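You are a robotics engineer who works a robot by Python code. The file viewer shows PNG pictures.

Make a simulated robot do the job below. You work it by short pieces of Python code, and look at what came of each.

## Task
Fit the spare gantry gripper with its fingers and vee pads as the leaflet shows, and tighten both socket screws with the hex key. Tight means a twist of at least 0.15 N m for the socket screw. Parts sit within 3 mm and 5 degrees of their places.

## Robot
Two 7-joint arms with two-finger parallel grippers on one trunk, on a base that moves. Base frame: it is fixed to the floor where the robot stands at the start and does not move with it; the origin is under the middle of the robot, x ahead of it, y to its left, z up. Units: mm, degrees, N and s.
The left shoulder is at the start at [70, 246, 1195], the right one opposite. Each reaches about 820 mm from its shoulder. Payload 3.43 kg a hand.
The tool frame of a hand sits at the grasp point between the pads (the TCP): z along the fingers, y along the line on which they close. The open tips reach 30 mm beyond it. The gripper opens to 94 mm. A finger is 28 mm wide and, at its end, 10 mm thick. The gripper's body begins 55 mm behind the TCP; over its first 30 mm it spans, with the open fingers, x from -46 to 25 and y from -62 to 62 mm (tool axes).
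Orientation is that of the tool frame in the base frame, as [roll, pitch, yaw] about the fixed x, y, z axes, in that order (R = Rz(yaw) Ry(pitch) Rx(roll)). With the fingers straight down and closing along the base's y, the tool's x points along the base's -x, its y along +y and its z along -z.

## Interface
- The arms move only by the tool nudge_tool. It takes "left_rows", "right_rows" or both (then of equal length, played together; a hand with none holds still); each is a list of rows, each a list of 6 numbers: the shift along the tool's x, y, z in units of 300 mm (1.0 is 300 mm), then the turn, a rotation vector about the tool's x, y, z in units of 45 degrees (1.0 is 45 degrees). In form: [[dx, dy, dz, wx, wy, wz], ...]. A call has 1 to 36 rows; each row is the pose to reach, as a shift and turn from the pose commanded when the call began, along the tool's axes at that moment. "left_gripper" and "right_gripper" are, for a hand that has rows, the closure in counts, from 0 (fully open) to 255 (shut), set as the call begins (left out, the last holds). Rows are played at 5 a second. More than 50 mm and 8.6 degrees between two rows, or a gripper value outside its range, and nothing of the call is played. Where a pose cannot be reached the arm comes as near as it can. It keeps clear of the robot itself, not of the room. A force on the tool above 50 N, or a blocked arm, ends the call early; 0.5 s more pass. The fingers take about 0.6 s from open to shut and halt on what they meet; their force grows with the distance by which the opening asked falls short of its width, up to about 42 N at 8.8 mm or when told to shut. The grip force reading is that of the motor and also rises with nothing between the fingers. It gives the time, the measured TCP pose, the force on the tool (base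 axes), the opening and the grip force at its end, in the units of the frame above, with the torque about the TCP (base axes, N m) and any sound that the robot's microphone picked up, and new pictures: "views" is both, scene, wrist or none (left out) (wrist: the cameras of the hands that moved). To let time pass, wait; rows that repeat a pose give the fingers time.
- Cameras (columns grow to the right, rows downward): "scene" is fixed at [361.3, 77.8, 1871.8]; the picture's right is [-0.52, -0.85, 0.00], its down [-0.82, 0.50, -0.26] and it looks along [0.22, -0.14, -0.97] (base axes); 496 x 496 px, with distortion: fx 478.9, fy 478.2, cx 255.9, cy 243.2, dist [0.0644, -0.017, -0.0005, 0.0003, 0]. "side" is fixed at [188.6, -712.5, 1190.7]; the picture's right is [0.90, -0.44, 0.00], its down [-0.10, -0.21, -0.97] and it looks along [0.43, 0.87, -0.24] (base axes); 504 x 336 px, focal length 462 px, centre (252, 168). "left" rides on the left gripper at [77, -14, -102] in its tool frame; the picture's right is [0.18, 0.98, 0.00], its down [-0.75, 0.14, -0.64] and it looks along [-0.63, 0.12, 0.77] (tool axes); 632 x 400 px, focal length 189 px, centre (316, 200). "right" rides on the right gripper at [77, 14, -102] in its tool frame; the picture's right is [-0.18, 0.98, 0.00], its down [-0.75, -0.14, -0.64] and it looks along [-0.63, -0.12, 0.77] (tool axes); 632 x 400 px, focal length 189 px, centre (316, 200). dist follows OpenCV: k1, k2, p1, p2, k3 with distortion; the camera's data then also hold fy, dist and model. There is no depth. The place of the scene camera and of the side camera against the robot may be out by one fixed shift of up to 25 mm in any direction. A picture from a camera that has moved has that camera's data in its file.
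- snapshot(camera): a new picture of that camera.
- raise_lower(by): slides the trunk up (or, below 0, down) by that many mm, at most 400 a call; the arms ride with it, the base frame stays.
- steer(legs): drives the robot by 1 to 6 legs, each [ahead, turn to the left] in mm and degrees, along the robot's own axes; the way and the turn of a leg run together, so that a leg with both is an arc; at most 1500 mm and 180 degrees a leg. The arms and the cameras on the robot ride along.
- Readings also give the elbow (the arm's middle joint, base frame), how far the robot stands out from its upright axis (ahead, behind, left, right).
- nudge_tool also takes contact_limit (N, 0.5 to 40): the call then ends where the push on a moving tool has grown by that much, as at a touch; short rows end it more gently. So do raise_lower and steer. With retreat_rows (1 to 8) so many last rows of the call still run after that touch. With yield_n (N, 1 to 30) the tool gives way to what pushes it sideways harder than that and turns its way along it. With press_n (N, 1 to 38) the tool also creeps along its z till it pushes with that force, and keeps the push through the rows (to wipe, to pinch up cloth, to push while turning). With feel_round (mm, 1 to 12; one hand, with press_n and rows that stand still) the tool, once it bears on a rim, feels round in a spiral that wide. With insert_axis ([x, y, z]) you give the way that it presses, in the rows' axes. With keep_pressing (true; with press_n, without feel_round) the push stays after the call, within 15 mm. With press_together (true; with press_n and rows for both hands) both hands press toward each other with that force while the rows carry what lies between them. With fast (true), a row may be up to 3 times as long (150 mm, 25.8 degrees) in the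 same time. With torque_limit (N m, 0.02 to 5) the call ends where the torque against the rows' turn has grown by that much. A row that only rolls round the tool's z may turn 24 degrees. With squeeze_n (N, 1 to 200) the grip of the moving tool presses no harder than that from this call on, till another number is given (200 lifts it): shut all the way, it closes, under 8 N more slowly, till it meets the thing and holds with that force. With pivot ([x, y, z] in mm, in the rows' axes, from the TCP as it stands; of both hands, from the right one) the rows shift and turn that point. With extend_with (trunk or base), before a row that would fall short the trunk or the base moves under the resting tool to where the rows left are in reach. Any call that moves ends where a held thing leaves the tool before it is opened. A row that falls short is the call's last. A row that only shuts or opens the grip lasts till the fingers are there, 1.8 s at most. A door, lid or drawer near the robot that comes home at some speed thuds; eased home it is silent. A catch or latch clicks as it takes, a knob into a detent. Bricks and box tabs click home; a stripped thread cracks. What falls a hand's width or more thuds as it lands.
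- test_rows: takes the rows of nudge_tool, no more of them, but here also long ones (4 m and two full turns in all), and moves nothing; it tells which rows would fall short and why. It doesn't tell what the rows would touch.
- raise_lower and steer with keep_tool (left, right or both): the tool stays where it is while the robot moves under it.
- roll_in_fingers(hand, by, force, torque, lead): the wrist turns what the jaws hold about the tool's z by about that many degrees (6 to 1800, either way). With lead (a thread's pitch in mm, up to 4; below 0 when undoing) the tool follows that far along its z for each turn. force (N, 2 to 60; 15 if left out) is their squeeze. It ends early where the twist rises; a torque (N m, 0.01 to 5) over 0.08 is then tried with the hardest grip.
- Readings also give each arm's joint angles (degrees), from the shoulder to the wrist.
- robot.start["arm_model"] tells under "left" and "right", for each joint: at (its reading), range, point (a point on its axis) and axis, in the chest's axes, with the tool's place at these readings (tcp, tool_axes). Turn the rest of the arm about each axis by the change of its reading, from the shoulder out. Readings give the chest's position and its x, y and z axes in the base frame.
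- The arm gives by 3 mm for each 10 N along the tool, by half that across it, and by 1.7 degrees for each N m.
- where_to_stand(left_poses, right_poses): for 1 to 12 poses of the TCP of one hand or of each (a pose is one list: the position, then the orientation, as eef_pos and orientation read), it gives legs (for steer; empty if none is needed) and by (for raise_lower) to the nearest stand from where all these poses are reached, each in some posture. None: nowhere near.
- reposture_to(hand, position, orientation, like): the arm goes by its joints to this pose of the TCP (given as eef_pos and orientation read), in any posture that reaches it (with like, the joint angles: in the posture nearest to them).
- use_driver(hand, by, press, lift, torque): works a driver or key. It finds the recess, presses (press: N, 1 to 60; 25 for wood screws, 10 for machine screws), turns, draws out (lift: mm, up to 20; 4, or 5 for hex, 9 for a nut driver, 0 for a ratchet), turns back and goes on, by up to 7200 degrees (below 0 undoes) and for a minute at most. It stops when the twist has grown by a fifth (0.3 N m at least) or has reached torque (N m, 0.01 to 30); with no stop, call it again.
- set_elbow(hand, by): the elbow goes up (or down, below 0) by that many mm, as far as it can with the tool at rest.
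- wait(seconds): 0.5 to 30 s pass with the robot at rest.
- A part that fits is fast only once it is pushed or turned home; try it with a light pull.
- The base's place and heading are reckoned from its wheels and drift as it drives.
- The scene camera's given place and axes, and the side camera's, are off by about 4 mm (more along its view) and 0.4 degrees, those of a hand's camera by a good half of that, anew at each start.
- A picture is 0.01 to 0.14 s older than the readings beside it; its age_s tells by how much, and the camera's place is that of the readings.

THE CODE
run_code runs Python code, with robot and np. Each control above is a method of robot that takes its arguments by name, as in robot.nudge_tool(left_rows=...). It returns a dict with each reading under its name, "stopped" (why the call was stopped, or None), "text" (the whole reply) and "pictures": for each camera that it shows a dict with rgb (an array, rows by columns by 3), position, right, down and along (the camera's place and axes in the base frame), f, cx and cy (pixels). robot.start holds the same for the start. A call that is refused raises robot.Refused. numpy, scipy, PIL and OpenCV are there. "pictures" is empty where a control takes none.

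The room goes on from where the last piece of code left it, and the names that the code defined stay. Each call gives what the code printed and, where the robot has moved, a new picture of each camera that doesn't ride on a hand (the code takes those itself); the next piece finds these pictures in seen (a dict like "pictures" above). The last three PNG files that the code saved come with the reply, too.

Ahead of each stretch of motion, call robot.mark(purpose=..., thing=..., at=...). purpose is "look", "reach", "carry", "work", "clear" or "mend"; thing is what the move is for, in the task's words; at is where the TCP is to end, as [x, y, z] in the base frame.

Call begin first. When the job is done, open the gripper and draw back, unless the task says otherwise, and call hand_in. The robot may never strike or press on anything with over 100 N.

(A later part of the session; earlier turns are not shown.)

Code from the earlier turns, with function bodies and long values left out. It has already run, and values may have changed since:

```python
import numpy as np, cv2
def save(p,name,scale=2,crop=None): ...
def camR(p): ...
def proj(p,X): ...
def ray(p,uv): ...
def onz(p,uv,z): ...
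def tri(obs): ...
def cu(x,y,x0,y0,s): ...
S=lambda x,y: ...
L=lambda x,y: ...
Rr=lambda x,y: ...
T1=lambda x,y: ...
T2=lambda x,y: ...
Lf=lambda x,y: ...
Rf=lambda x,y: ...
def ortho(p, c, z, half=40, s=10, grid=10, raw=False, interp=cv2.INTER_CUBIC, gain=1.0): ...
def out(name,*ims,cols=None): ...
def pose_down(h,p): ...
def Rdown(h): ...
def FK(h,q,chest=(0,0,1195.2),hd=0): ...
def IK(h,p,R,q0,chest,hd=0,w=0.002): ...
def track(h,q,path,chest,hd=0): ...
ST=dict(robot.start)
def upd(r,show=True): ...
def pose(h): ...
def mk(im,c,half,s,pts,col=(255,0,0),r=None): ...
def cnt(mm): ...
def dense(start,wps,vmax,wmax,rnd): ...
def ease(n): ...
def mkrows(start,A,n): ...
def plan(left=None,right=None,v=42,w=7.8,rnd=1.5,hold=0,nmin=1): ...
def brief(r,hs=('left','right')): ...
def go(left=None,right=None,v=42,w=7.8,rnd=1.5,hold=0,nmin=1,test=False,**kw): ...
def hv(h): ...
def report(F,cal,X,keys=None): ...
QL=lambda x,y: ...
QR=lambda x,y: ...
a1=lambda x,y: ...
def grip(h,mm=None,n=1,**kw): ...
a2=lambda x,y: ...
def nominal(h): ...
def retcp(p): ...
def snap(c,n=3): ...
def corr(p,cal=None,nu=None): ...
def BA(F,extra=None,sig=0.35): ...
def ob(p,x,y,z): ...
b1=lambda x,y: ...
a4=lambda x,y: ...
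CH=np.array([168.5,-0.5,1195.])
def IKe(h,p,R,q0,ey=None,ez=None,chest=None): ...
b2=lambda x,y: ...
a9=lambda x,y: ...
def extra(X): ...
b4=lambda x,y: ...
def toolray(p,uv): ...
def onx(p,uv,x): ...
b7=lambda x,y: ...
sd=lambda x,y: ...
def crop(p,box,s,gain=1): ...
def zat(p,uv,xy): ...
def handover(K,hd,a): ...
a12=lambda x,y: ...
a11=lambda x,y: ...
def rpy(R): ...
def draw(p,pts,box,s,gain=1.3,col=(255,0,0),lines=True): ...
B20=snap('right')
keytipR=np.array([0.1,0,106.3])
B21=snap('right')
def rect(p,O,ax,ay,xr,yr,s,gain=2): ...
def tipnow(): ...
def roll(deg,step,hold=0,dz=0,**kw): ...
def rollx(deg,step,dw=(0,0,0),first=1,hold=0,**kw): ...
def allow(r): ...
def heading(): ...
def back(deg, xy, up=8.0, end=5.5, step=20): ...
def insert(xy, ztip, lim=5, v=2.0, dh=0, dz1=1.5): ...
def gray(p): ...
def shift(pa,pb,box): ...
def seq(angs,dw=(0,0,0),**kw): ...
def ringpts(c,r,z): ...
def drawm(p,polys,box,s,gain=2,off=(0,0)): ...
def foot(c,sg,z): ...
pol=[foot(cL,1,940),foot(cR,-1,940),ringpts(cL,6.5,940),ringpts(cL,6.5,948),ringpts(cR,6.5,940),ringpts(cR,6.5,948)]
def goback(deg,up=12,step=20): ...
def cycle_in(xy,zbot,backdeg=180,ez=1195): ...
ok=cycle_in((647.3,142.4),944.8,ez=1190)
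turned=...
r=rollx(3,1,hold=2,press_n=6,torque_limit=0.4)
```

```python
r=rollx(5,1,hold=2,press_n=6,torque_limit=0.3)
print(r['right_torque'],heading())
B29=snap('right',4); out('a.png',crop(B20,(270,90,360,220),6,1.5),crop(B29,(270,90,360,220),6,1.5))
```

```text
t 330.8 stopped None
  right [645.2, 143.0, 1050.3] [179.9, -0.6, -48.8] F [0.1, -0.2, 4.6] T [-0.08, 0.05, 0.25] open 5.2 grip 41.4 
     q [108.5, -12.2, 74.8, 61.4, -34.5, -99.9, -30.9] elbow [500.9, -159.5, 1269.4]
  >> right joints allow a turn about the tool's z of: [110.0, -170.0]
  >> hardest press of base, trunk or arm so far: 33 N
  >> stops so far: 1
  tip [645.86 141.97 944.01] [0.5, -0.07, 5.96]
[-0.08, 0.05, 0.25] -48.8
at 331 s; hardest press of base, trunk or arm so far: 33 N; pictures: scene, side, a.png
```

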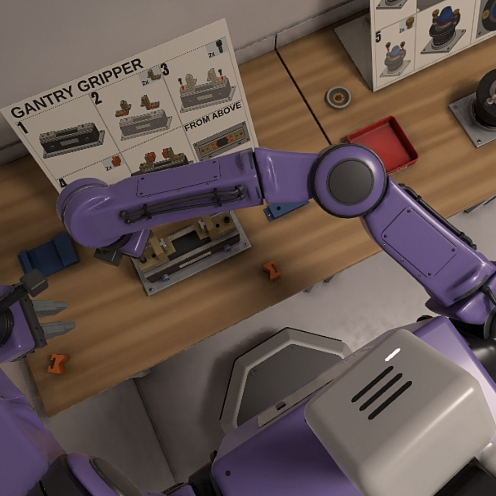

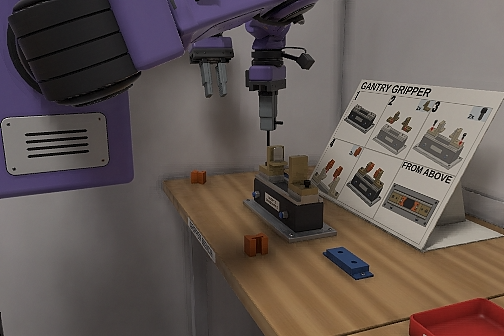

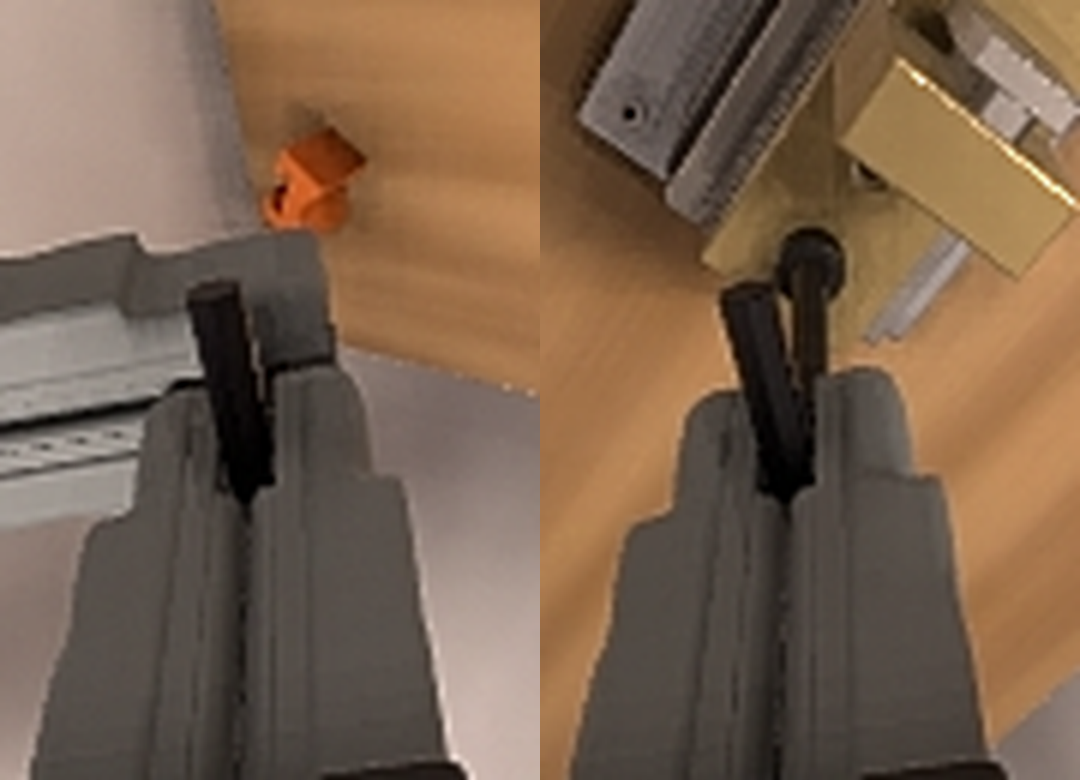

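```python
r=rollx(6,1.5,hold=2,press_n=6,torque_limit=0.3)
print(r['right_torque'],heading())
```

```text
t 332.2 stopped None
  right [645.5, 142.8, 1050.3] [179.8, -0.3, -54.8] F [0.4, -0.4, 4.9] T [-0.07, 0.07, 0.27] open 5.3 grip 41.9 
     q [109.5, -12.5, 73.4, 61.3, -33.1, -98.9, -25.8] elbow [501.2, -155.0, 1274.2]
  >> right joints allow a turn about the tool's z of: [100.0, -180.0]
  >> hardest press of base, trunk or arm so far: 33 N
  >> stops so far: 1
  tip [645.58 142.05 944.  ] [0.12, 0.63, 5.1]
[-0.07, 0.07, 0.27] -54.800000000000004
at 332 s; hardest press of base, trunk or arm so far: 33 N; pictures: scene, side
```

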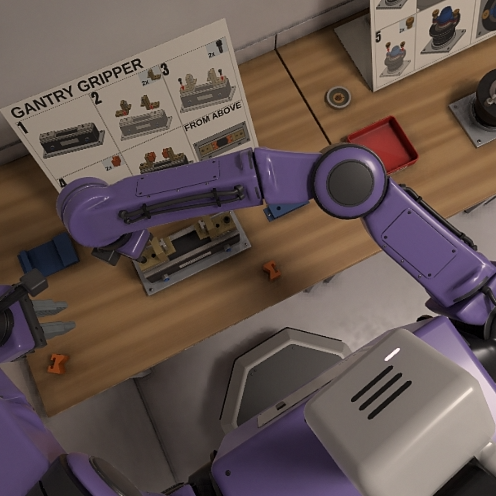

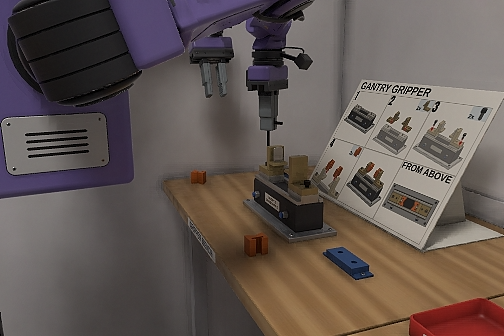

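```python
r=rollx(15,2.5,hold=2,press_n=6,torque_limit=0.17)
print(r['right_torque'],heading())
Sd7=snap('side',12); out('a.png',drawm(Sd7,pol,(255,152,280,177),24,off=np.array([0,1.0])),crop(snap('right',4),(280,110,350,180),9,1.8))
```

```text
t 335.2 stopped None
  right [645.3, 142.8, 1050.3] [180.0, -0.5, -70.1] F [1.3, 0.5, 5.8] T [-0.07, 0.13, 0.25] open 5.3 grip 41.5 
     q [112.1, -13.3, 69.9, 61.5, -29.9, -96.0, -13.0] elbow [495.1, -156.1, 1285.5]
  >> right joints allow a turn about the tool's z of: [80.0, -190.0]
  >> hardest press of base, trunk or arm so far: 33 N
  >> stops so far: 1
  tip [645.65 141.83 944.  ] [0.66, -0.3, 4.71]
[-0.07, 0.13, 0.25] -70.1
at 335 s; hardest press of base, trunk or arm so far: 33 N; pictures: scene, side, a.png
```

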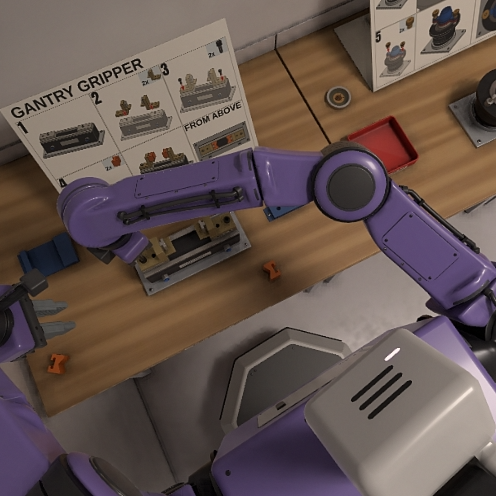

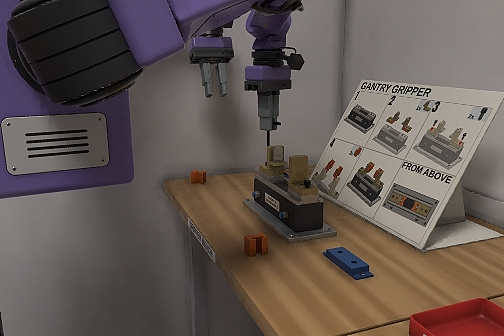

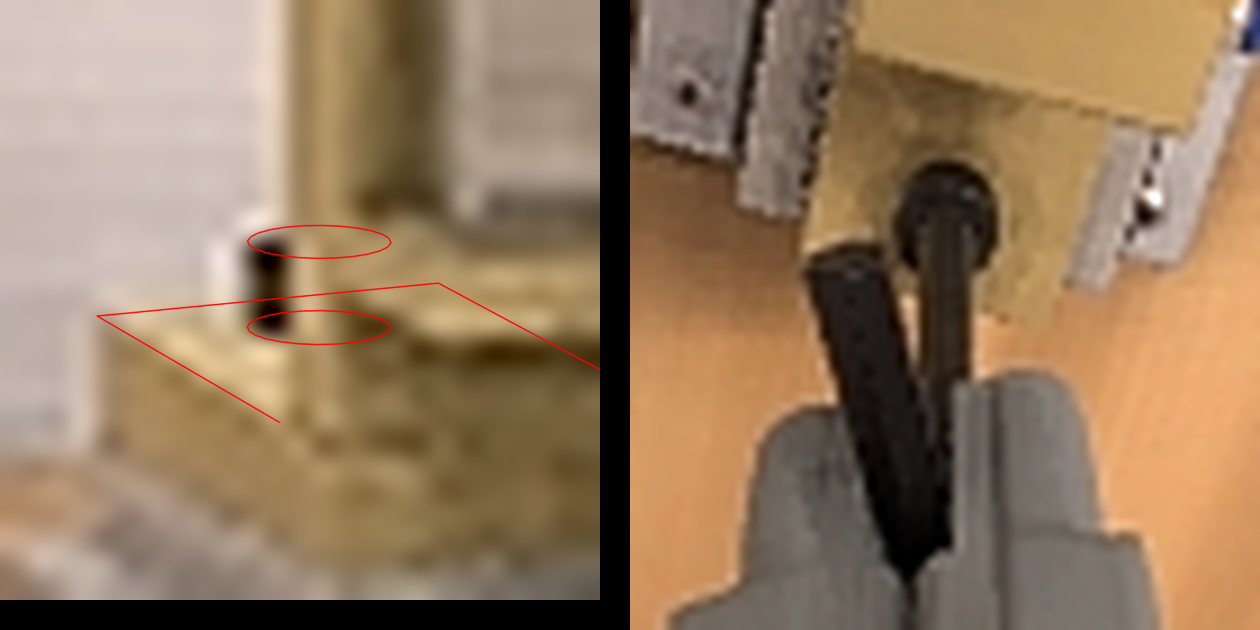

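```python
robot.mark(purpose='clear',thing='left socket screw',at=[646,142,1065])
t,R=pose('right')
rows=[[0,0,0,0,0,-2/45],[0,0,-2/300,0,0,-3.5/45],[0,0,-6/300,0,0,-3.5/45],[0,0,-13/300,0,0,-3.5/45]]
r=upd(robot.nudge_tool(right_rows=rows,contact_limit=20),False); brief(r,['right']); print(tipnow())
B30=snap('right',4); out('a.png',crop(B21,(280,110,350,200),9,1.8),crop(B30,(280,110,350,200),9,1.8))
```

```text
t 336.5 stopped None
  right [646.8, 140.8, 1060.6] [-179.9, -0.5, -66.9] F [-0.2, 0.6, -1.2] T [-0.02, 0.01, -0.01] open 5.2 grip 42.1 
     q [112.8, -13.1, 70.7, 61.1, -29.1, -97.4, -15.7] elbow [498.5, -153.4, 1289.4]
  >> right joints allow a turn about the tool's z of: [80.0, -190.0]
  >> hardest press of base, trunk or arm so far: 33 N
  >> stops so far: 1
[647.37 139.93 954.31]
at 337 s; hardest press of base, trunk or arm so far: 33 N; pictures: scene, side, a.png
```

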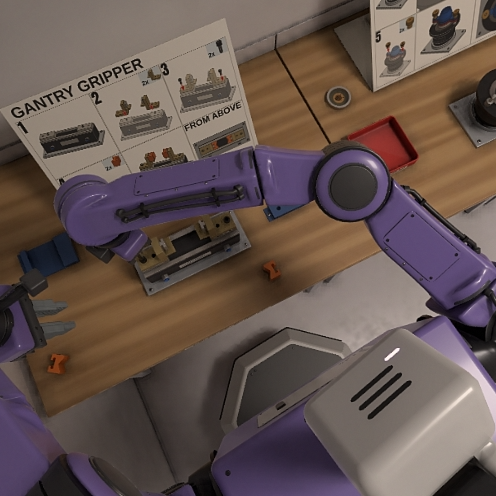

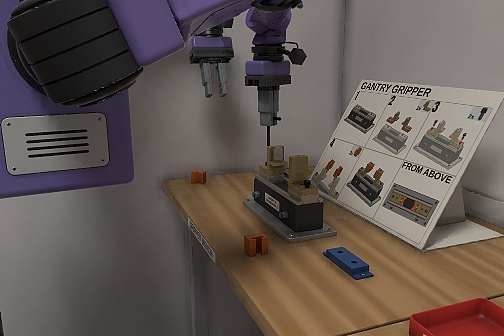

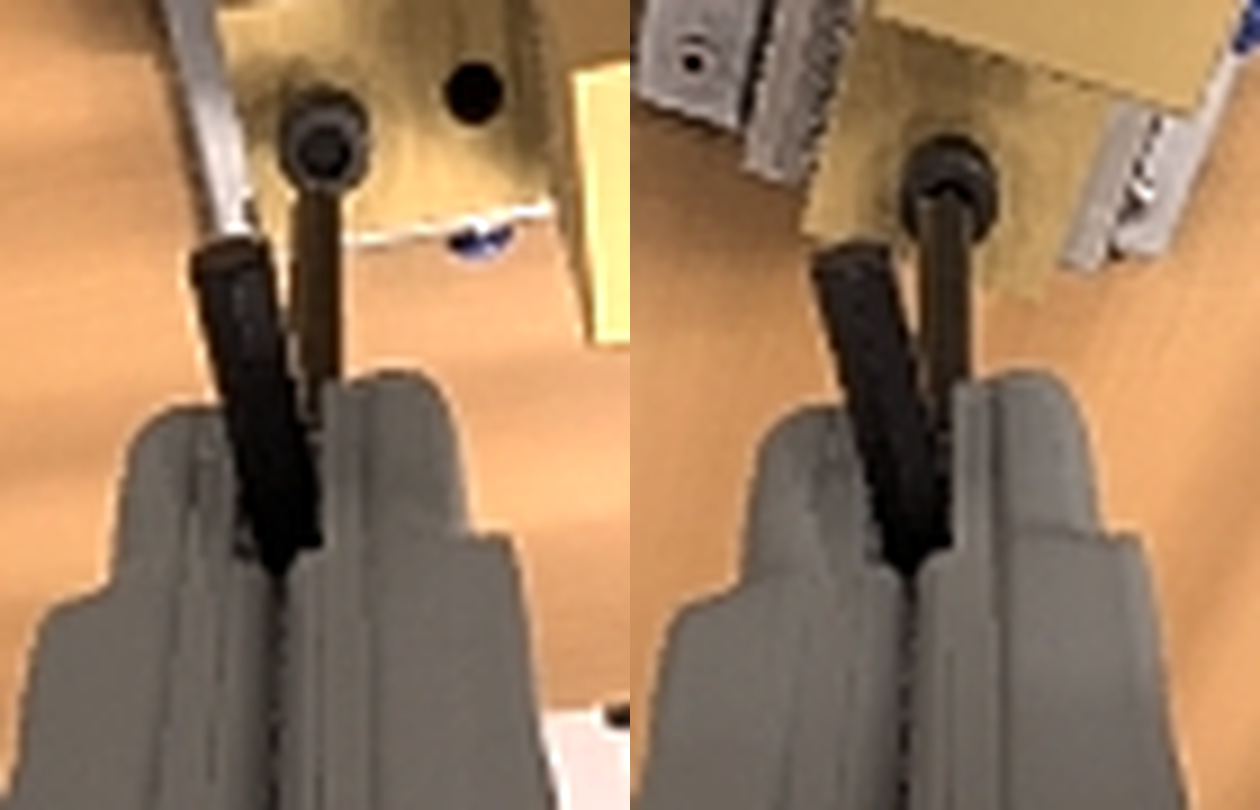

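```python
scR=np.array([632.4,-36.9,0]); hS=70
t,R=pose('right')
wr=[(t+[0,2,52],Rdown(-45)),(np.array([640,55,1120.]),Rdown(5)),(scR+[0,-2,1113],Rdown(50)),(scR+[0,0,1072],Rdown(hS))]
k=plan(right=wr,rnd=1.0)
for row in k['right_rows']: print((t+R@np.array(row[:3])*300-[0,0,106]).round(),end=' ')
track('right',np.array(ST['right_joint angles']),wr,CH)
robot.mark(purpose='carry',thing='hex key to the right socket screw',at=[632,-37,1060])
r=go(right=wr,rnd=1.0); print(tipnow())
B31=snap('right',6); Sd8=snap('side',8); tr,Rr_=pose('right')
KW=np.array([tr+Rr_@[0,0,60],tr+Rr_@keytipR,tr+Rr_@[0,0,120]])
out('a.png',draw(B31,KW,(295,112,335,157),20,2.2),draw(Sd8,KW,(290,145,325,195),18,2))
```

```text
[647. 141. 959.] [647. 141. 973.] [647. 142. 991.] [ 647.  140. 1005.] [ 646.  128. 1008.] [ 645.  114. 1009.] [ 644.  101. 1010.] [ 643.   88. 1011.] [ 642.   74. 1012.] [ 640.   61. 1013.] [ 639.   46. 1013.] [ 638.   30. 1012.] [ 637.   15. 1011.] [ 635.   -1. 1010.] [ 634.  -17. 1009.] [ 633.  -33. 1007.] [632. -38. 997.] [632. -38. 982.] [632. -37. 970.] [632. -37. 966.] right [ 647.  143. 1113.] err 0.0 q [ 114.  -12.   77.   58.  -27. -107.  -34.] elbow [ 495. -157. 1300.]
right [ 640.   55. 1120.] err 0.0 q [ 108.    8.   88.   81.  -35. -114.  -74.] elbow [ 516. -256. 1282.]
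right [ 632.  -39. 1113.] err 0.0 q [  98.   25.   98.   97.  -37. -125. -113.] elbow [ 509. -344. 1237.]
right [ 632.  -37. 1072.] err 0.0 q [  89.   25.  102.   99.  -44. -127. -131.] elbow [ 513. -343. 1194.]
t 341.0 stopped None
  right [630.4, -35.7, 1070.4] [-179.9, -0.3, 69.9] F [0.3, 0.0, 0.3] T [-0.01, -0.02, 0.0] open 5.2 grip 42.5 
     q [89.2, 24.8, 102.0, 99.1, -44.0, -126.6, -130.9] elbow [511.4, -343.2, 1192.6]
  >> right joints allow a turn about the tool's z of: [360.0, -60.0]
  >> hardest press of base, trunk or arm so far: 33 N
  >> stops so far: 1
[630.45 -35.02 964.1 ]
at 341 s; hardest press of base, trunk or arm so far: 33 N; pictures: scene, side, a.png
```

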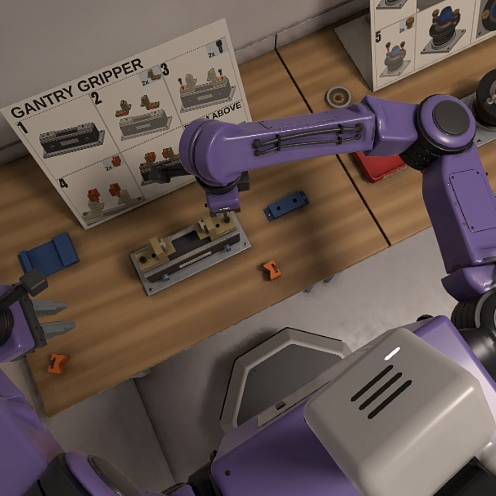

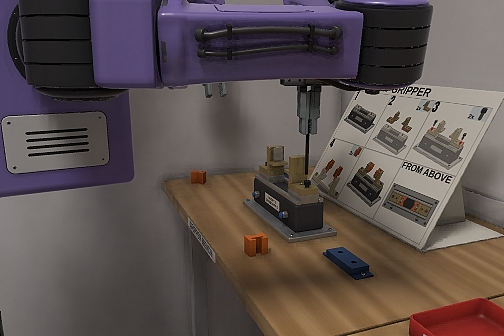

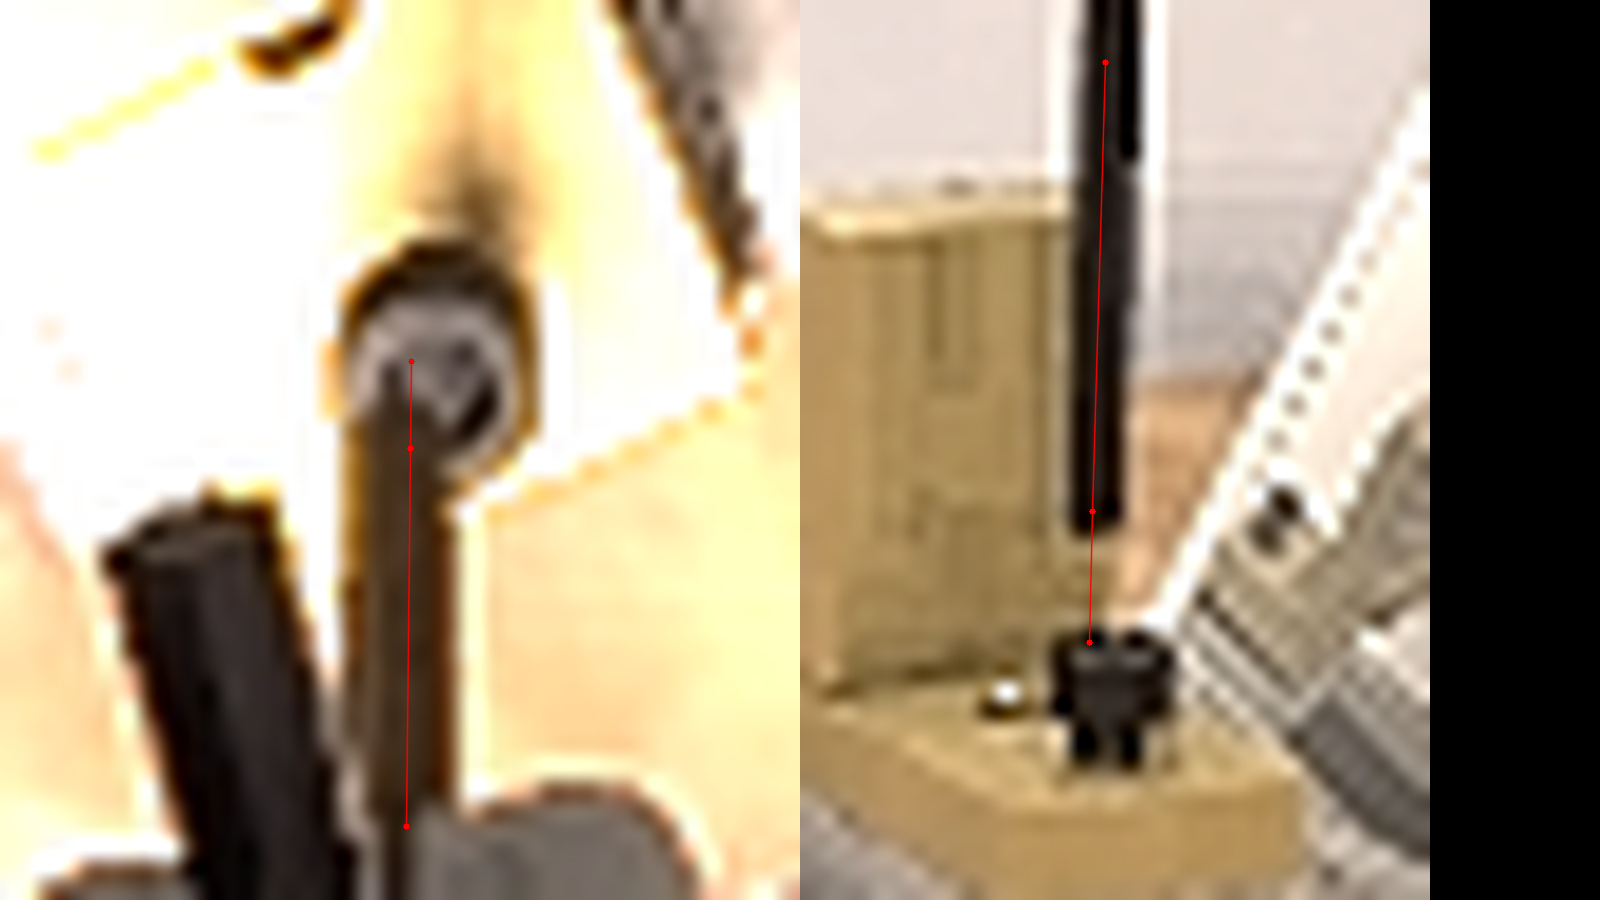

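```python
robot.mark(purpose='work',thing='right socket screw',at=[632,-37,1054])
tp=tipnow(); aim=tp[:2]+0.75*(np.array([632.2,-36.8])-tp[:2])
r=insert(aim,944,lim=4,v=3,dz1=6)
B32=snap('right',6); Sd8=snap('side',8)
out('a.png',crop(B32,(295,112,335,157),20,1.6),crop(Sd8,(290,145,325,195),18,2))
```

```text
t 343.0 stopped stopped in row 7 (right hand): the force on the tool changed by as much as was asked; the commanded pose now lies on the row's line, as far along as the tool got
  right [633.6, -36.3, 1059.6] [180.0, -0.1, 69.8] F [0.7, -0.7, 0.5] T [0.0, -0.04, 0.02] open 5.2 grip 42.3 
     q [87.9, 24.9, 102.3, 99.0, -45.2, -126.7, -131.3] elbow [512.4, -342.5, 1181.5]
  >> right joints allow a turn about the tool's z of: [360.0, -60.0]
  >> hardest press of base, trunk or arm so far: 33 N
  >> stops so far: 1
  >> stopped in row 7 (right hand): the force on the tool changed by as much as was asked; the commanded pose now lies on the row's line, as far along as the tool got
  tip [633.7  -36.03 953.3 ]
at 343 s; hardest press of base, trunk or arm so far: 33 N; pictures: scene, side, a.png
```

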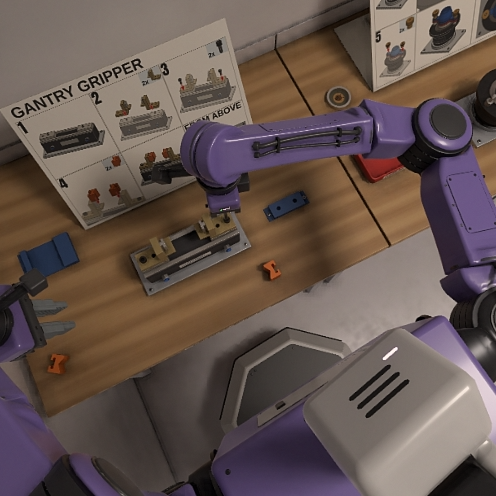

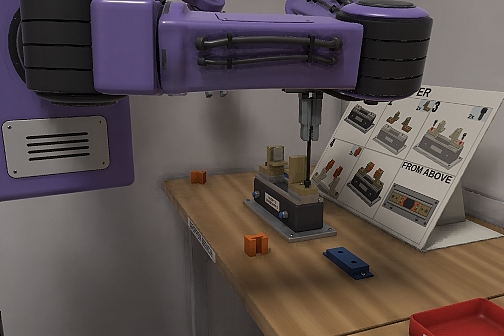

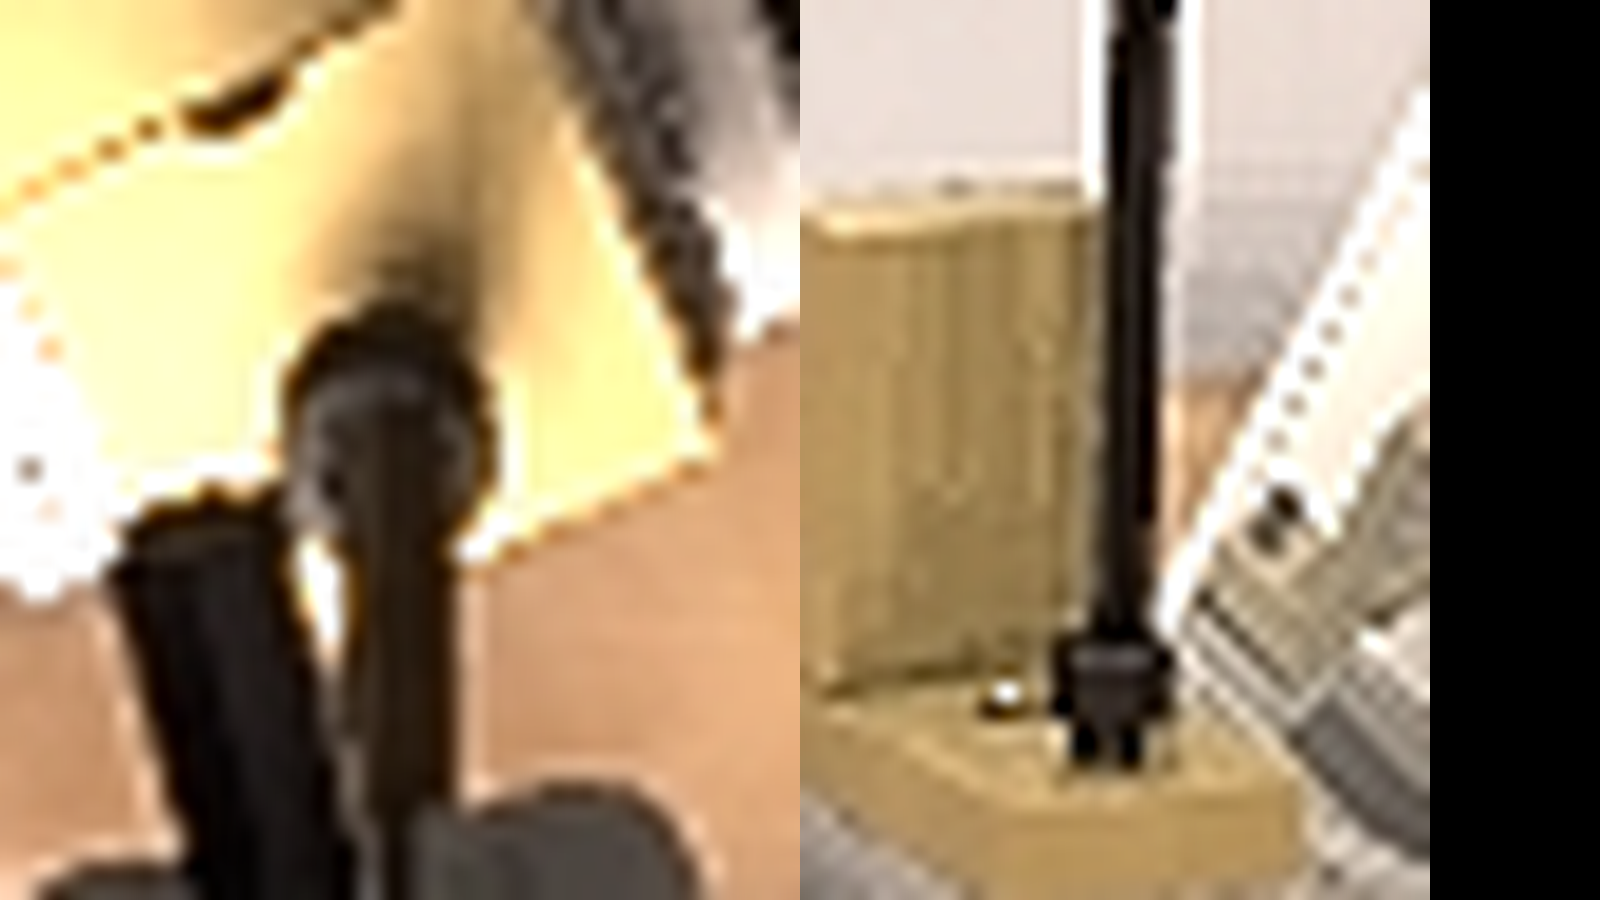

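```python
r=seq([0,0]+list(range(4,72,4))+[68],dw=(-1.0,-0.4,0),press_n=2.5)
B33=snap('right',6); Sd8=snap('side',8)
out('a.png',crop(B33,(295,112,335,157),20,1.6),crop(Sd8,(290,145,325,195),18,2))
```

```text
t 347.2 stopped None
  right [631.4, -37.6, 1055.1] [-179.9, -0.4, 2.3] F [-0.5, -0.4, 3.0] T [-0.04, -0.01, 0.01] open 5.2 grip 42.0 
     q [102.4, 26.2, 85.7, 99.8, -44.4, -108.3, -74.5] elbow [506.7, -349.3, 1244.0]
  >> right joints allow a turn about the tool's z of: [310.0, -130.0]
  >> hardest press of base, trunk or arm so far: 33 N
  >> stops so far: 1
  tip [632.23 -37.38 948.8 ] None
at 347 s; hardest press of base, trunk or arm so far: 33 N; pictures: scene, side, a.png
```

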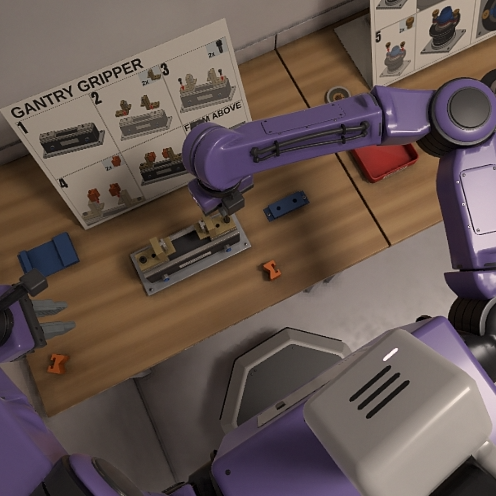

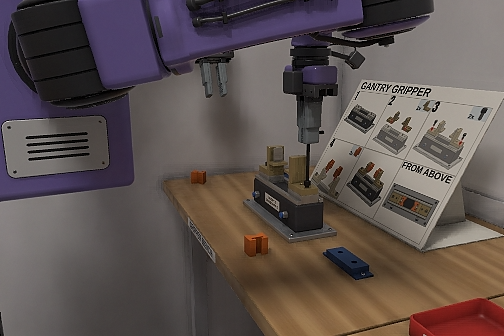

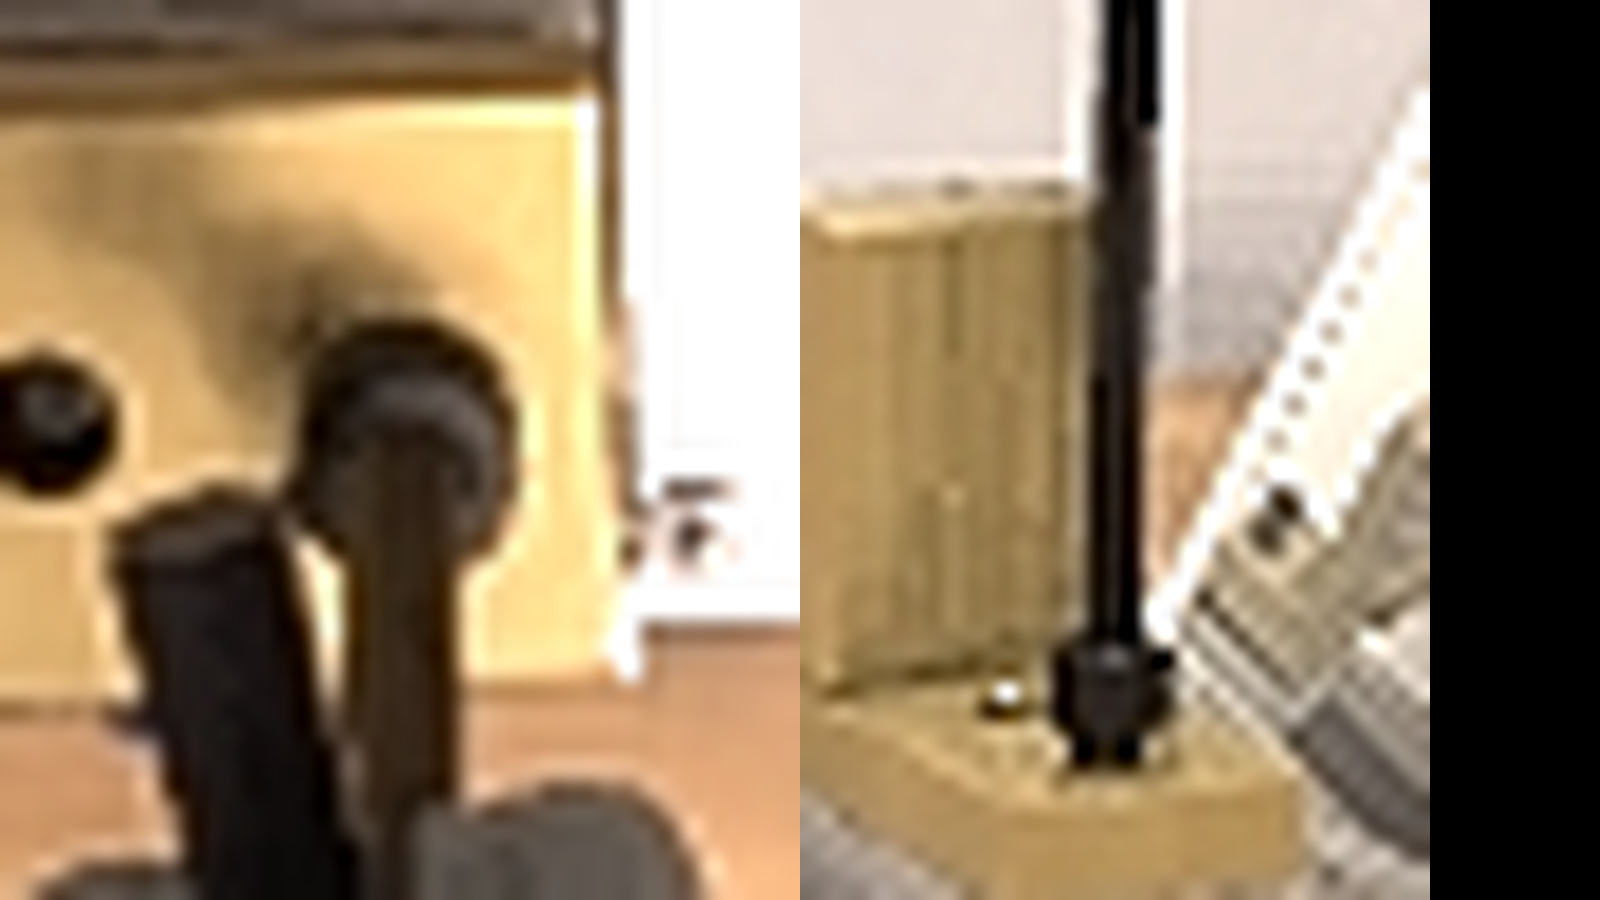

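```python
t,R=pose('right')
track('right',np.array(ST['right_joint angles']),[(t,Rdown(2.3-a)) for a in (60,120,172,232)],CH)
rows=[[0,0,0,0,0,14.5*i/45] for i in range(1,17)]
print(robot.test_rows(right_rows=rows)['text'])
```

```text
right [ 631.  -38. 1055.] err 0.0 q [112.  25.  74. 100. -42. -96. -22.] elbow [ 496. -342. 1291.]
right [ 631.  -38. 1055.] err 0.0 q [123.  21.  62. 100. -36. -85.  29.] elbow [ 481. -324. 1336.]
right [ 631.  -38. 1055.] err 0.0 q [133.  14.  51. 100. -28. -75.  72.] elbow [ 461. -296. 1375.]
right [ 631.  -38. 1055.] err 0.0 q [143.   4.  39. 100. -13. -65. 117.] elbow [ 432. -250. 1412.]
every row is in reach
at 347 s; hardest press of base, trunk or arm so far: 33 N; pictures: scene, side
```

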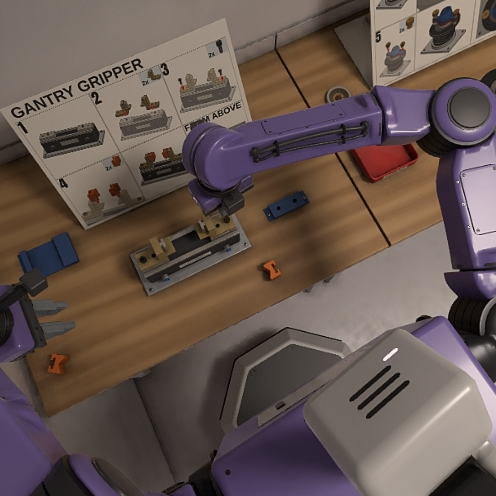

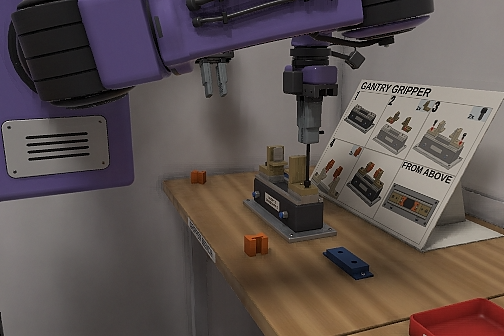

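```python
def brief(r,hs=('left','right')):
    print('t',r['time'],'stopped',r['stopped'])
    for h in hs:
        print(' ',h,r[h+'_eef_pos'],r[h+'_orientation'],'F',r[h+'_wrist_force'],'T',r[h+'_torque'],'open',r[h+'_opening'],'q',[round(x) for x in r[h+'_joint angles']],'elb',[round(x) for x in r[h+'_elbow']])
    std=('time','left_','right_','trunk travel','robot x','stands out','chest','hardest press of base, trunk or arm so far: 33 N','stops so far: 1','stopped in')
    for l in r['text'].split('\n'):
        if not l.startswith(std): print('  >>',l)
r=rollx(232,13,hold=2,press_n=6,torque_limit=0.2); turnedR=232+30
if r['stopped'] is None:
    ok=cycle_in((632.3,-37.0),948.0,backdeg=300,ez=None); print(ok)
```

```text
t 351.3 stopped None
  right [633.4, -37.0, 1053.5] [179.8, -0.2, 129.9] F [-0.8, 0.0, 6.5] T [-0.04, 0.05, 0.01] open 5.2 q [149, -4, 32, 100, 1, -62, 106] elb [406, -213, 1423]
  >> right joints allow a turn about the tool's z of: [60.0, -360.0]
  tip [633.38 -36.4  947.2 ] [-0.68, -0.44, 5.21]
t 355.7 stopped None
  right [631.8, -36.8, 1061.1] [179.7, -0.1, 69.9] F [1.0, 0.1, -0.4] T [-0.01, 0.02, 0.01] open 5.2 q [98, 26, 92, 99, -44, -115, -138] elb [509, -348, 1223]
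  >> right joints allow a turn about the tool's z of: [360.0, -60.0]
  tip [632.42 -36.72 954.8 ]
t 358.4 stopped None
  right [631.5, -36.2, 1052.9] [179.6, -0.2, 69.7] F [0.2, -0.9, 2.1] T [0.01, 0.0, -0.01] open 5.2 q [98, 26, 91, 100, -45, -113, -139] elb [508, -351, 1224]
  >> right joints allow a turn about the tool's z of: [360.0, -60.0]
  tip [632.36 -36.02 946.6 ] None
allow [360.0, -60.0] q1 98.1
True
at 358 s; hardest press of base, trunk or arm so far: 33 N; pictures: scene, side
```

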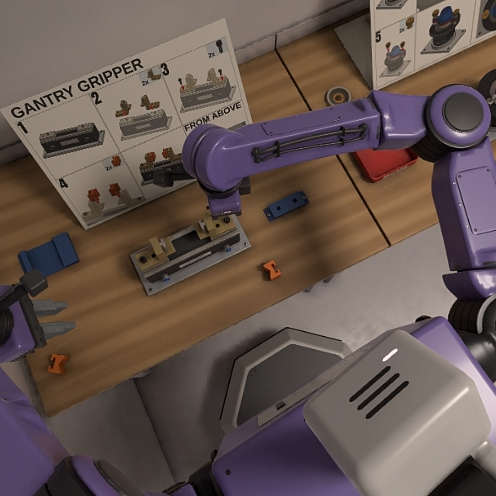

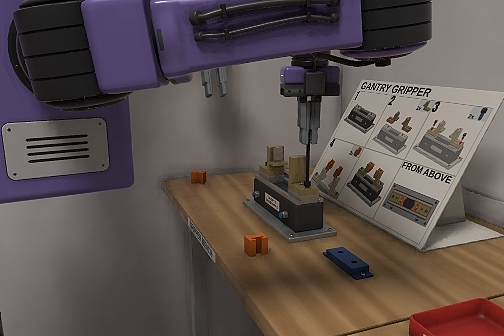

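```python
import inspect
print(heading(),tipnow(),turnedR)
print({k:(v if k not in('pictures','text') else None) for k,v in ST.items()} if isinstance(ST,dict) else ST)
```

```text
69.70000000000002 [632.36 -36.02 946.6 ] 262
{'stopped': None, 'text': None, 'time': 358.4, 'left_eef_pos': [585.0, 289.3, 1111.0], 'left_orientation': [-179.9, -20.2, -94.8], 'left_wrist_force': [0.0, -1.1, -1.5], 'left_torque': [0.0, -0.01, 0.02], 'left_opening': 23.3, 'left_grip_force': 0.1, 'left_joint angles': [168.0, -4.0, -20.9, 116.1, 50.8, -77.9, 72.3], 'left_elbow': [329.0, 232.4, 1463.5], 'right_eef_pos': [631.5, -36.2, 1052.9], 'right_orientation': [179.6, -0.2, 69.7], 'right_wrist_force': [0.2, -0.9, 2.1], 'right_torque': [0.01, 0.0, -0.01], 'right_opening': 5.2, 'right_grip_force': 42.5, 'right_joint angles': [98.1, 26.2, 90.6, 99.8, -45.2, -113.4, -138.8], 'right_elbow': [508.1, -351.4, 1223.8], 'trunk travel left (down, up)': [-766.0, 74.0], 'robot x, y, heading': [167.4, -3.5, -0.0], 'stands out': [525.0, 272.0, 413.0, 407.0], 'chest position': [168.6, 0.1, 1183.6], 'chest axes': [[1.0, -0.0027, 0.0003], [0.0027, 1.0, -0.0001], [-0.0003, 0.0001, 1.0]], 'pictures': None, 'arm_model': {'left': {'at': [146.66, 10.7, 50.59, 81.01, -0.16, -101.67, 77.99], 'range': [[-66.0, 170.0], [-23.0, 147.0], [-147.0, 147.0], [2.0, 144.0], [-164.0, 164.0], [-164.0, 164.0], [-172.0, 172.0]], 'point': [[69.9, 177.2, 0.1], [69.9, 246.4, 0.0], [116.8, 262.6, 71.4], [244.3, 277.7, 231.0], [330.7, 209.5, 245.6], [486.7, 45.6, 223.4], [486.8, 45.5, 168.4]], 'axis': [[0.0, -1.0, 0.0001], [-0.8355, 0.0001, 0.5495], [-0.5399, -0.1857, -0.821], [0.5808, 0.6237, -0.5231], [-0.6861, 0.7209, 0.0977], [-0.8472, -0.1803, 0.4998], [-0.0006, 0.0005, 1.0]], 'slides': [False, False, False, False, False, False, False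], 'tcp': [486.8, 45.5, 33.4], 'tool_axes': [[-1.0, -0.0005, -0.0006], [-0.0004, 1.0, -0.0005], [0.0006, -0.0005, -1.0]]}, 'right': {'at': [169.6, 71.13, 34.14, 120.49, -19.32, -123.08, 82.76], 'range': [[-66.0, 170.0], [-23.0, 147.0], [-147.0, 147.0], [2.0, 144.0], [-164.0, 164.0], [-164.0, 164.0], [-172.0, 172.0]], 'point': [[69.9, -176.9, 0.1], [69.9, -246.1, 0.1], [74.9, -328.3, 27.8], [113.7, -514.7, 103.3], [209.7, -468.0, 134.2], [381.3, -323.3, 170.6], [381.3, -323.2, 115.6]], 'axis': [[0.0, -1.0, 0.0001], [0.9836, 0.0, -0.1804], [0.0583, -0.9462, 0.3182], [-0.4107, 0.2678, 0.8715], [0.7545, 0.6365, 0.16], [0.8597, -0.1077, -0.4994], [0.0009, 0.0003, -1.0]], 'slides': [False, False, False, False, False, False, False], 'tcp': [381.5, -323.2, -19.4], 'tool_axes': [[-1.0, -0.0015, -0.0009], [-0.0015, 1.0, 0.0003], [0.0009, 0.0003, -1.0]]}}, "left joints allow a turn about the tool's z of": [250.0, -110.0], 'left_mean force': [-0.24, 0.02, 0.02], 'right_mean force': [-0.68, -0.44, 5.21], "right joints allow a turn about the tool's z of": [360.0, -60.0], 'stopped in row 8 (left hand)': "the force on the tool changed by as much as was asked; the commanded pose now lies on the row's line, as far along as the tool got", 'stopped in row 8 (right hand)': "the force on the tool changed by as much as was asked; the commanded pose now lies on the row's line, as far along as the tool got", 'stopped in row 9 (right hand)': "the force on the tool changed by as much as was asked; the commanded pose now lies on the row's line, as far along as the tool got", 'fingers rolled': 472.0, 'strokes': 9, 'turned': 0.0, 'stopped in row 6 (right hand)': "the arm was blocked (upper arm on the robot's body); the commanded pose is now the measured one", 'the right upper arm leant on something,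 up to 34 N': '', 'hardest press of base, trunk or arm so far': '33 N', 'stops so far': 1, 'the right upper arm leant on something, up to 33 N': '', 'stopped in row 7 (right hand)': "the force on the tool changed by as much as was asked; the commanded pose now lies on the row's line, as far along as the tool got", 'stopped in row 5 (right hand)': "the force on the tool changed by as much as was asked; the commanded pose now lies on the row's line, as far along as the tool got", 'stopped in row 19 (right hand)': 'the torque grew by the amount asked; the commanded pose is now the measured one'}
at 358 s; hardest press of base, trunk or arm so far: 33 N; pictures: none, as the robot has not moved
```

```python
robot.mark(purpose="work",thing="right socket screw",at=[632,-36.5,1051])
h0=heading()
r=rollx(240,10,press_n=4,torque_limit=0.25)
d=(h0-heading())%360; turnedR+=d; print('turned',d,turnedR,'allow',allow(r))
```

```text
t 363.7 stopped None
  right [633.2, -36.6, 1053.8] [179.9, -0.2, -170.4] F [-1.5, 0.1, 4.7] T [0.04, 0.11, 0.01] open 5.2 q [147, 0, 35, 99, -5, -64, 52] elb [420, -232, 1414]
  >> right joints allow a turn about the tool's z of: [80.0, -300.0]
  tip [632.7 -36.5 947.5] None
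turned 240.10000000000002 502.1 allow [80.0, -300.0]
at 364 s; hardest press of base, trunk or arm so far: 33 N; pictures: scene, side
```

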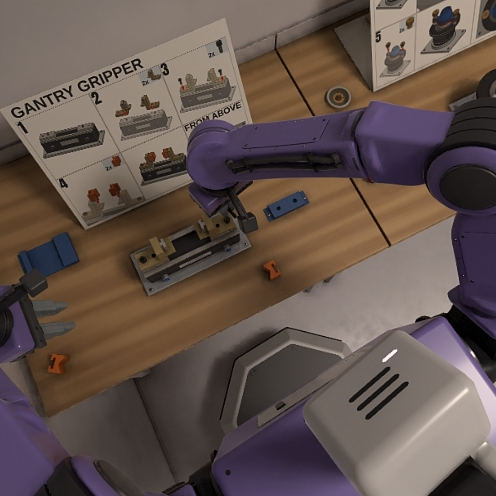

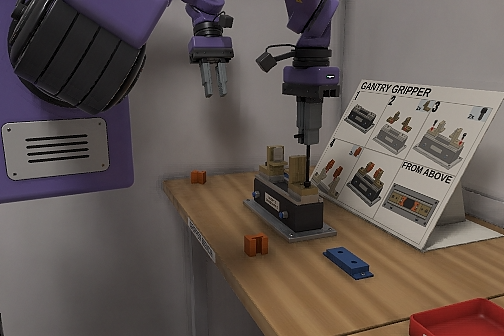

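```python
xyR=(632.4,-36.5)
ok=cycle_in(xyR,946.0,240,None); print('in',ok)
if ok:
    h0=heading()
    r=rollx(240,9,press_n=4,torque_limit=0.25)
    d=(h0-heading())%360; turnedR+=d; print('turned',d,turnedR,'allow',allow(r))
s=snap('right','C1')
```

```text
t 367.4 stopped None
  right [631.6, -37.3, 1062.6] [180.0, -0.3, 69.8] F [0.1, -0.7, -0.8] T [0.01, 0.06, 0.02] open 5.2 q [105, 26, 84, 99, -43, -108, -143] elb [501, -348, 1255]
  >> right joints allow a turn about the tool's z of: [330.0, -60.0]
  tip [631.83 -36.68 956.3 ]
t 370.0 stopped None
  right [632.2, -36.9, 1057.2] [179.6, -0.1, 69.5] F [-0.1, -1.1, 3.4] T [0.01, 0.05, -0.01] open 5.2 q [105, 26, 83, 100, -44, -106, -143] elb [502, -346, 1254]
  >> right joints allow a turn about the tool's z of: [320.0, -60.0]
  tip [633.   -36.89 950.9 ] None
allow [320.0, -60.0] q1 104.9
in False
Traceback (most recent call last):
  File "code106", line 7, in <module>
    s=snap('right','C1')
  File "code17", line 14, in snap
    ps=[robot.snapshot(camera=c)['pictures'][c] for i in range(n)]
                                                         ~~~~~^^^
TypeError: 'str' object cannot be interpreted as an integer
at 370 s; hardest press of base, trunk or arm so far: 33 N; pictures: scene, side
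```

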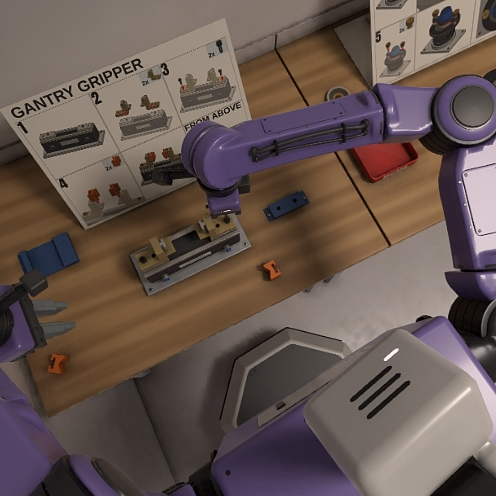

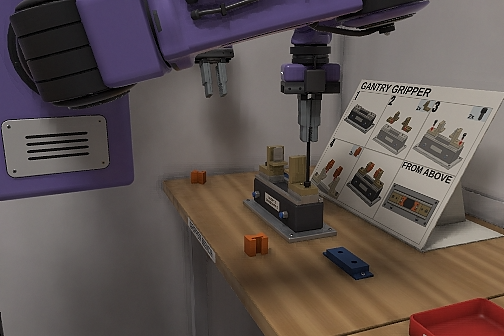

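```python
tp=tipnow(); d=np.r_[0.9*(np.array([632.3,-36.0])-tp[:2]),0]
r=seq([0,0,3,6,8,4,0,-4,-6,-3,0,0],dw=d,press_n=4)
```

```text
t 372.8 stopped None
  right [631.3, -36.3, 1053.7] [179.8, 0.1, 70.0] F [0.0, -0.4, 4.9] T [-0.05, 0.01, 0.0] open 5.2 q [105, 25, 82, 99, -44, -105, -145] elb [504, -346, 1255]
  >> right joints allow a turn about the tool's z of: [320.0, -60.0]
  tip [631.62 -36.51 947.4 ] None
at 373 s; hardest press of base, trunk or arm so far: 33 N; pictures: scene, side
```

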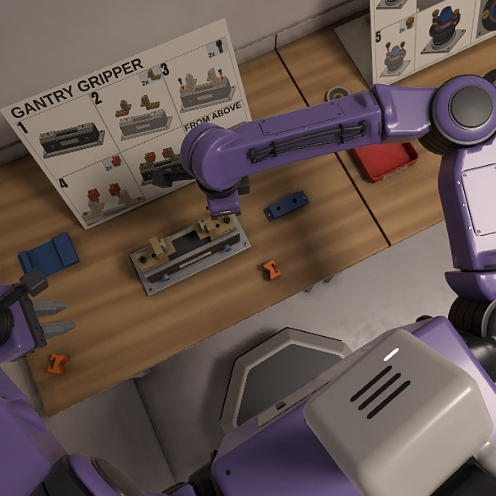

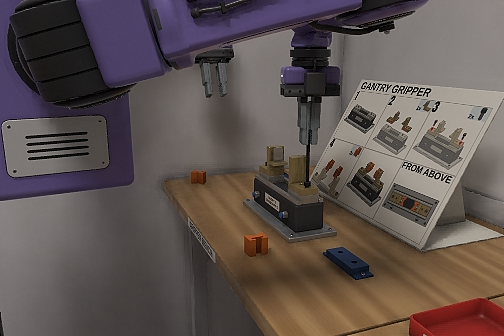

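```python
h0=heading()
r=rollx(240,9,press_n=4,torque_limit=0.25)
d=(h0-heading())%360; turnedR+=d; print('turned',d,turnedR,'allow',allow(r))
```

```text
t 378.7 stopped None
  right [632.1, -37.2, 1052.3] [-179.7, -0.2, -170.4] F [-0.8, -0.9, 4.2] T [-0.08, 0.16, 0.0] open 5.2 q [150, -7, 30, 99, 5, -62, 44] elb [404, -201, 1423]
  >> right joints allow a turn about the tool's z of: [50.0, -300.0]
  tip [631.73 -37.83 946.  ] None
turned 240.4 742.5 allow [50.0, -300.0]
at 379 s; hardest press of base, trunk or arm so far: 33 N; pictures: scene, side
```

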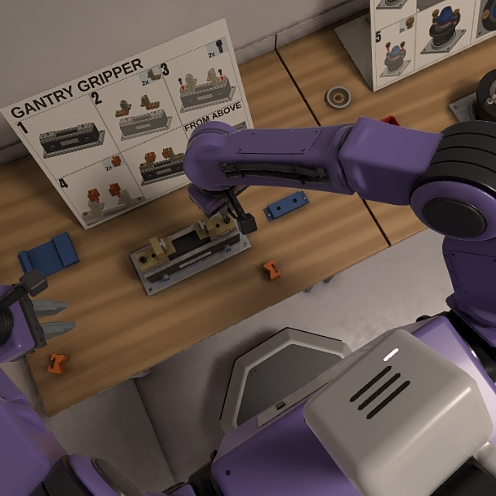

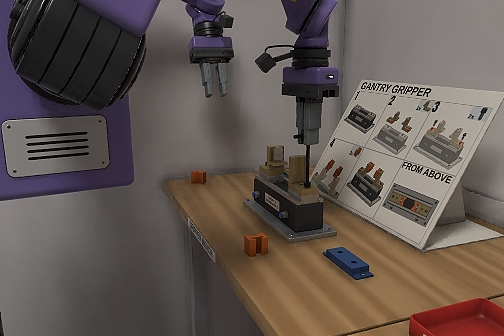

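```python
s=snap('side',5); w=snap('right',3)
uv=proj(corr(s),np.array([[632.2,-36.7,945]]))[0]; print(uv)
box=np.array([int(uv[0])-20,int(uv[1])-20,int(uv[0])+20,int(uv[1])+20])
uv2=proj(corr(w),np.array([[632.2,-36.7,945]]))[0]; print(uv2)
box2=np.array([int(uv2[0])-20,int(uv2[1])-20,int(uv2[0])+20,int(uv2[1])+20])
print([ (len(p)) for p in pol])
out('a.png',crop(s,tuple(box),16,2),drawm(s,pol,box,16,off=(0,1)),crop(w,tuple(box2),16,2))
```

```text
[307.33 183.63]
[316.52 134.48]
[4, 4, 25, 25, 25, 25]
at 379 s; hardest press of base, trunk or arm so far: 33 N; pictures: a.png
```

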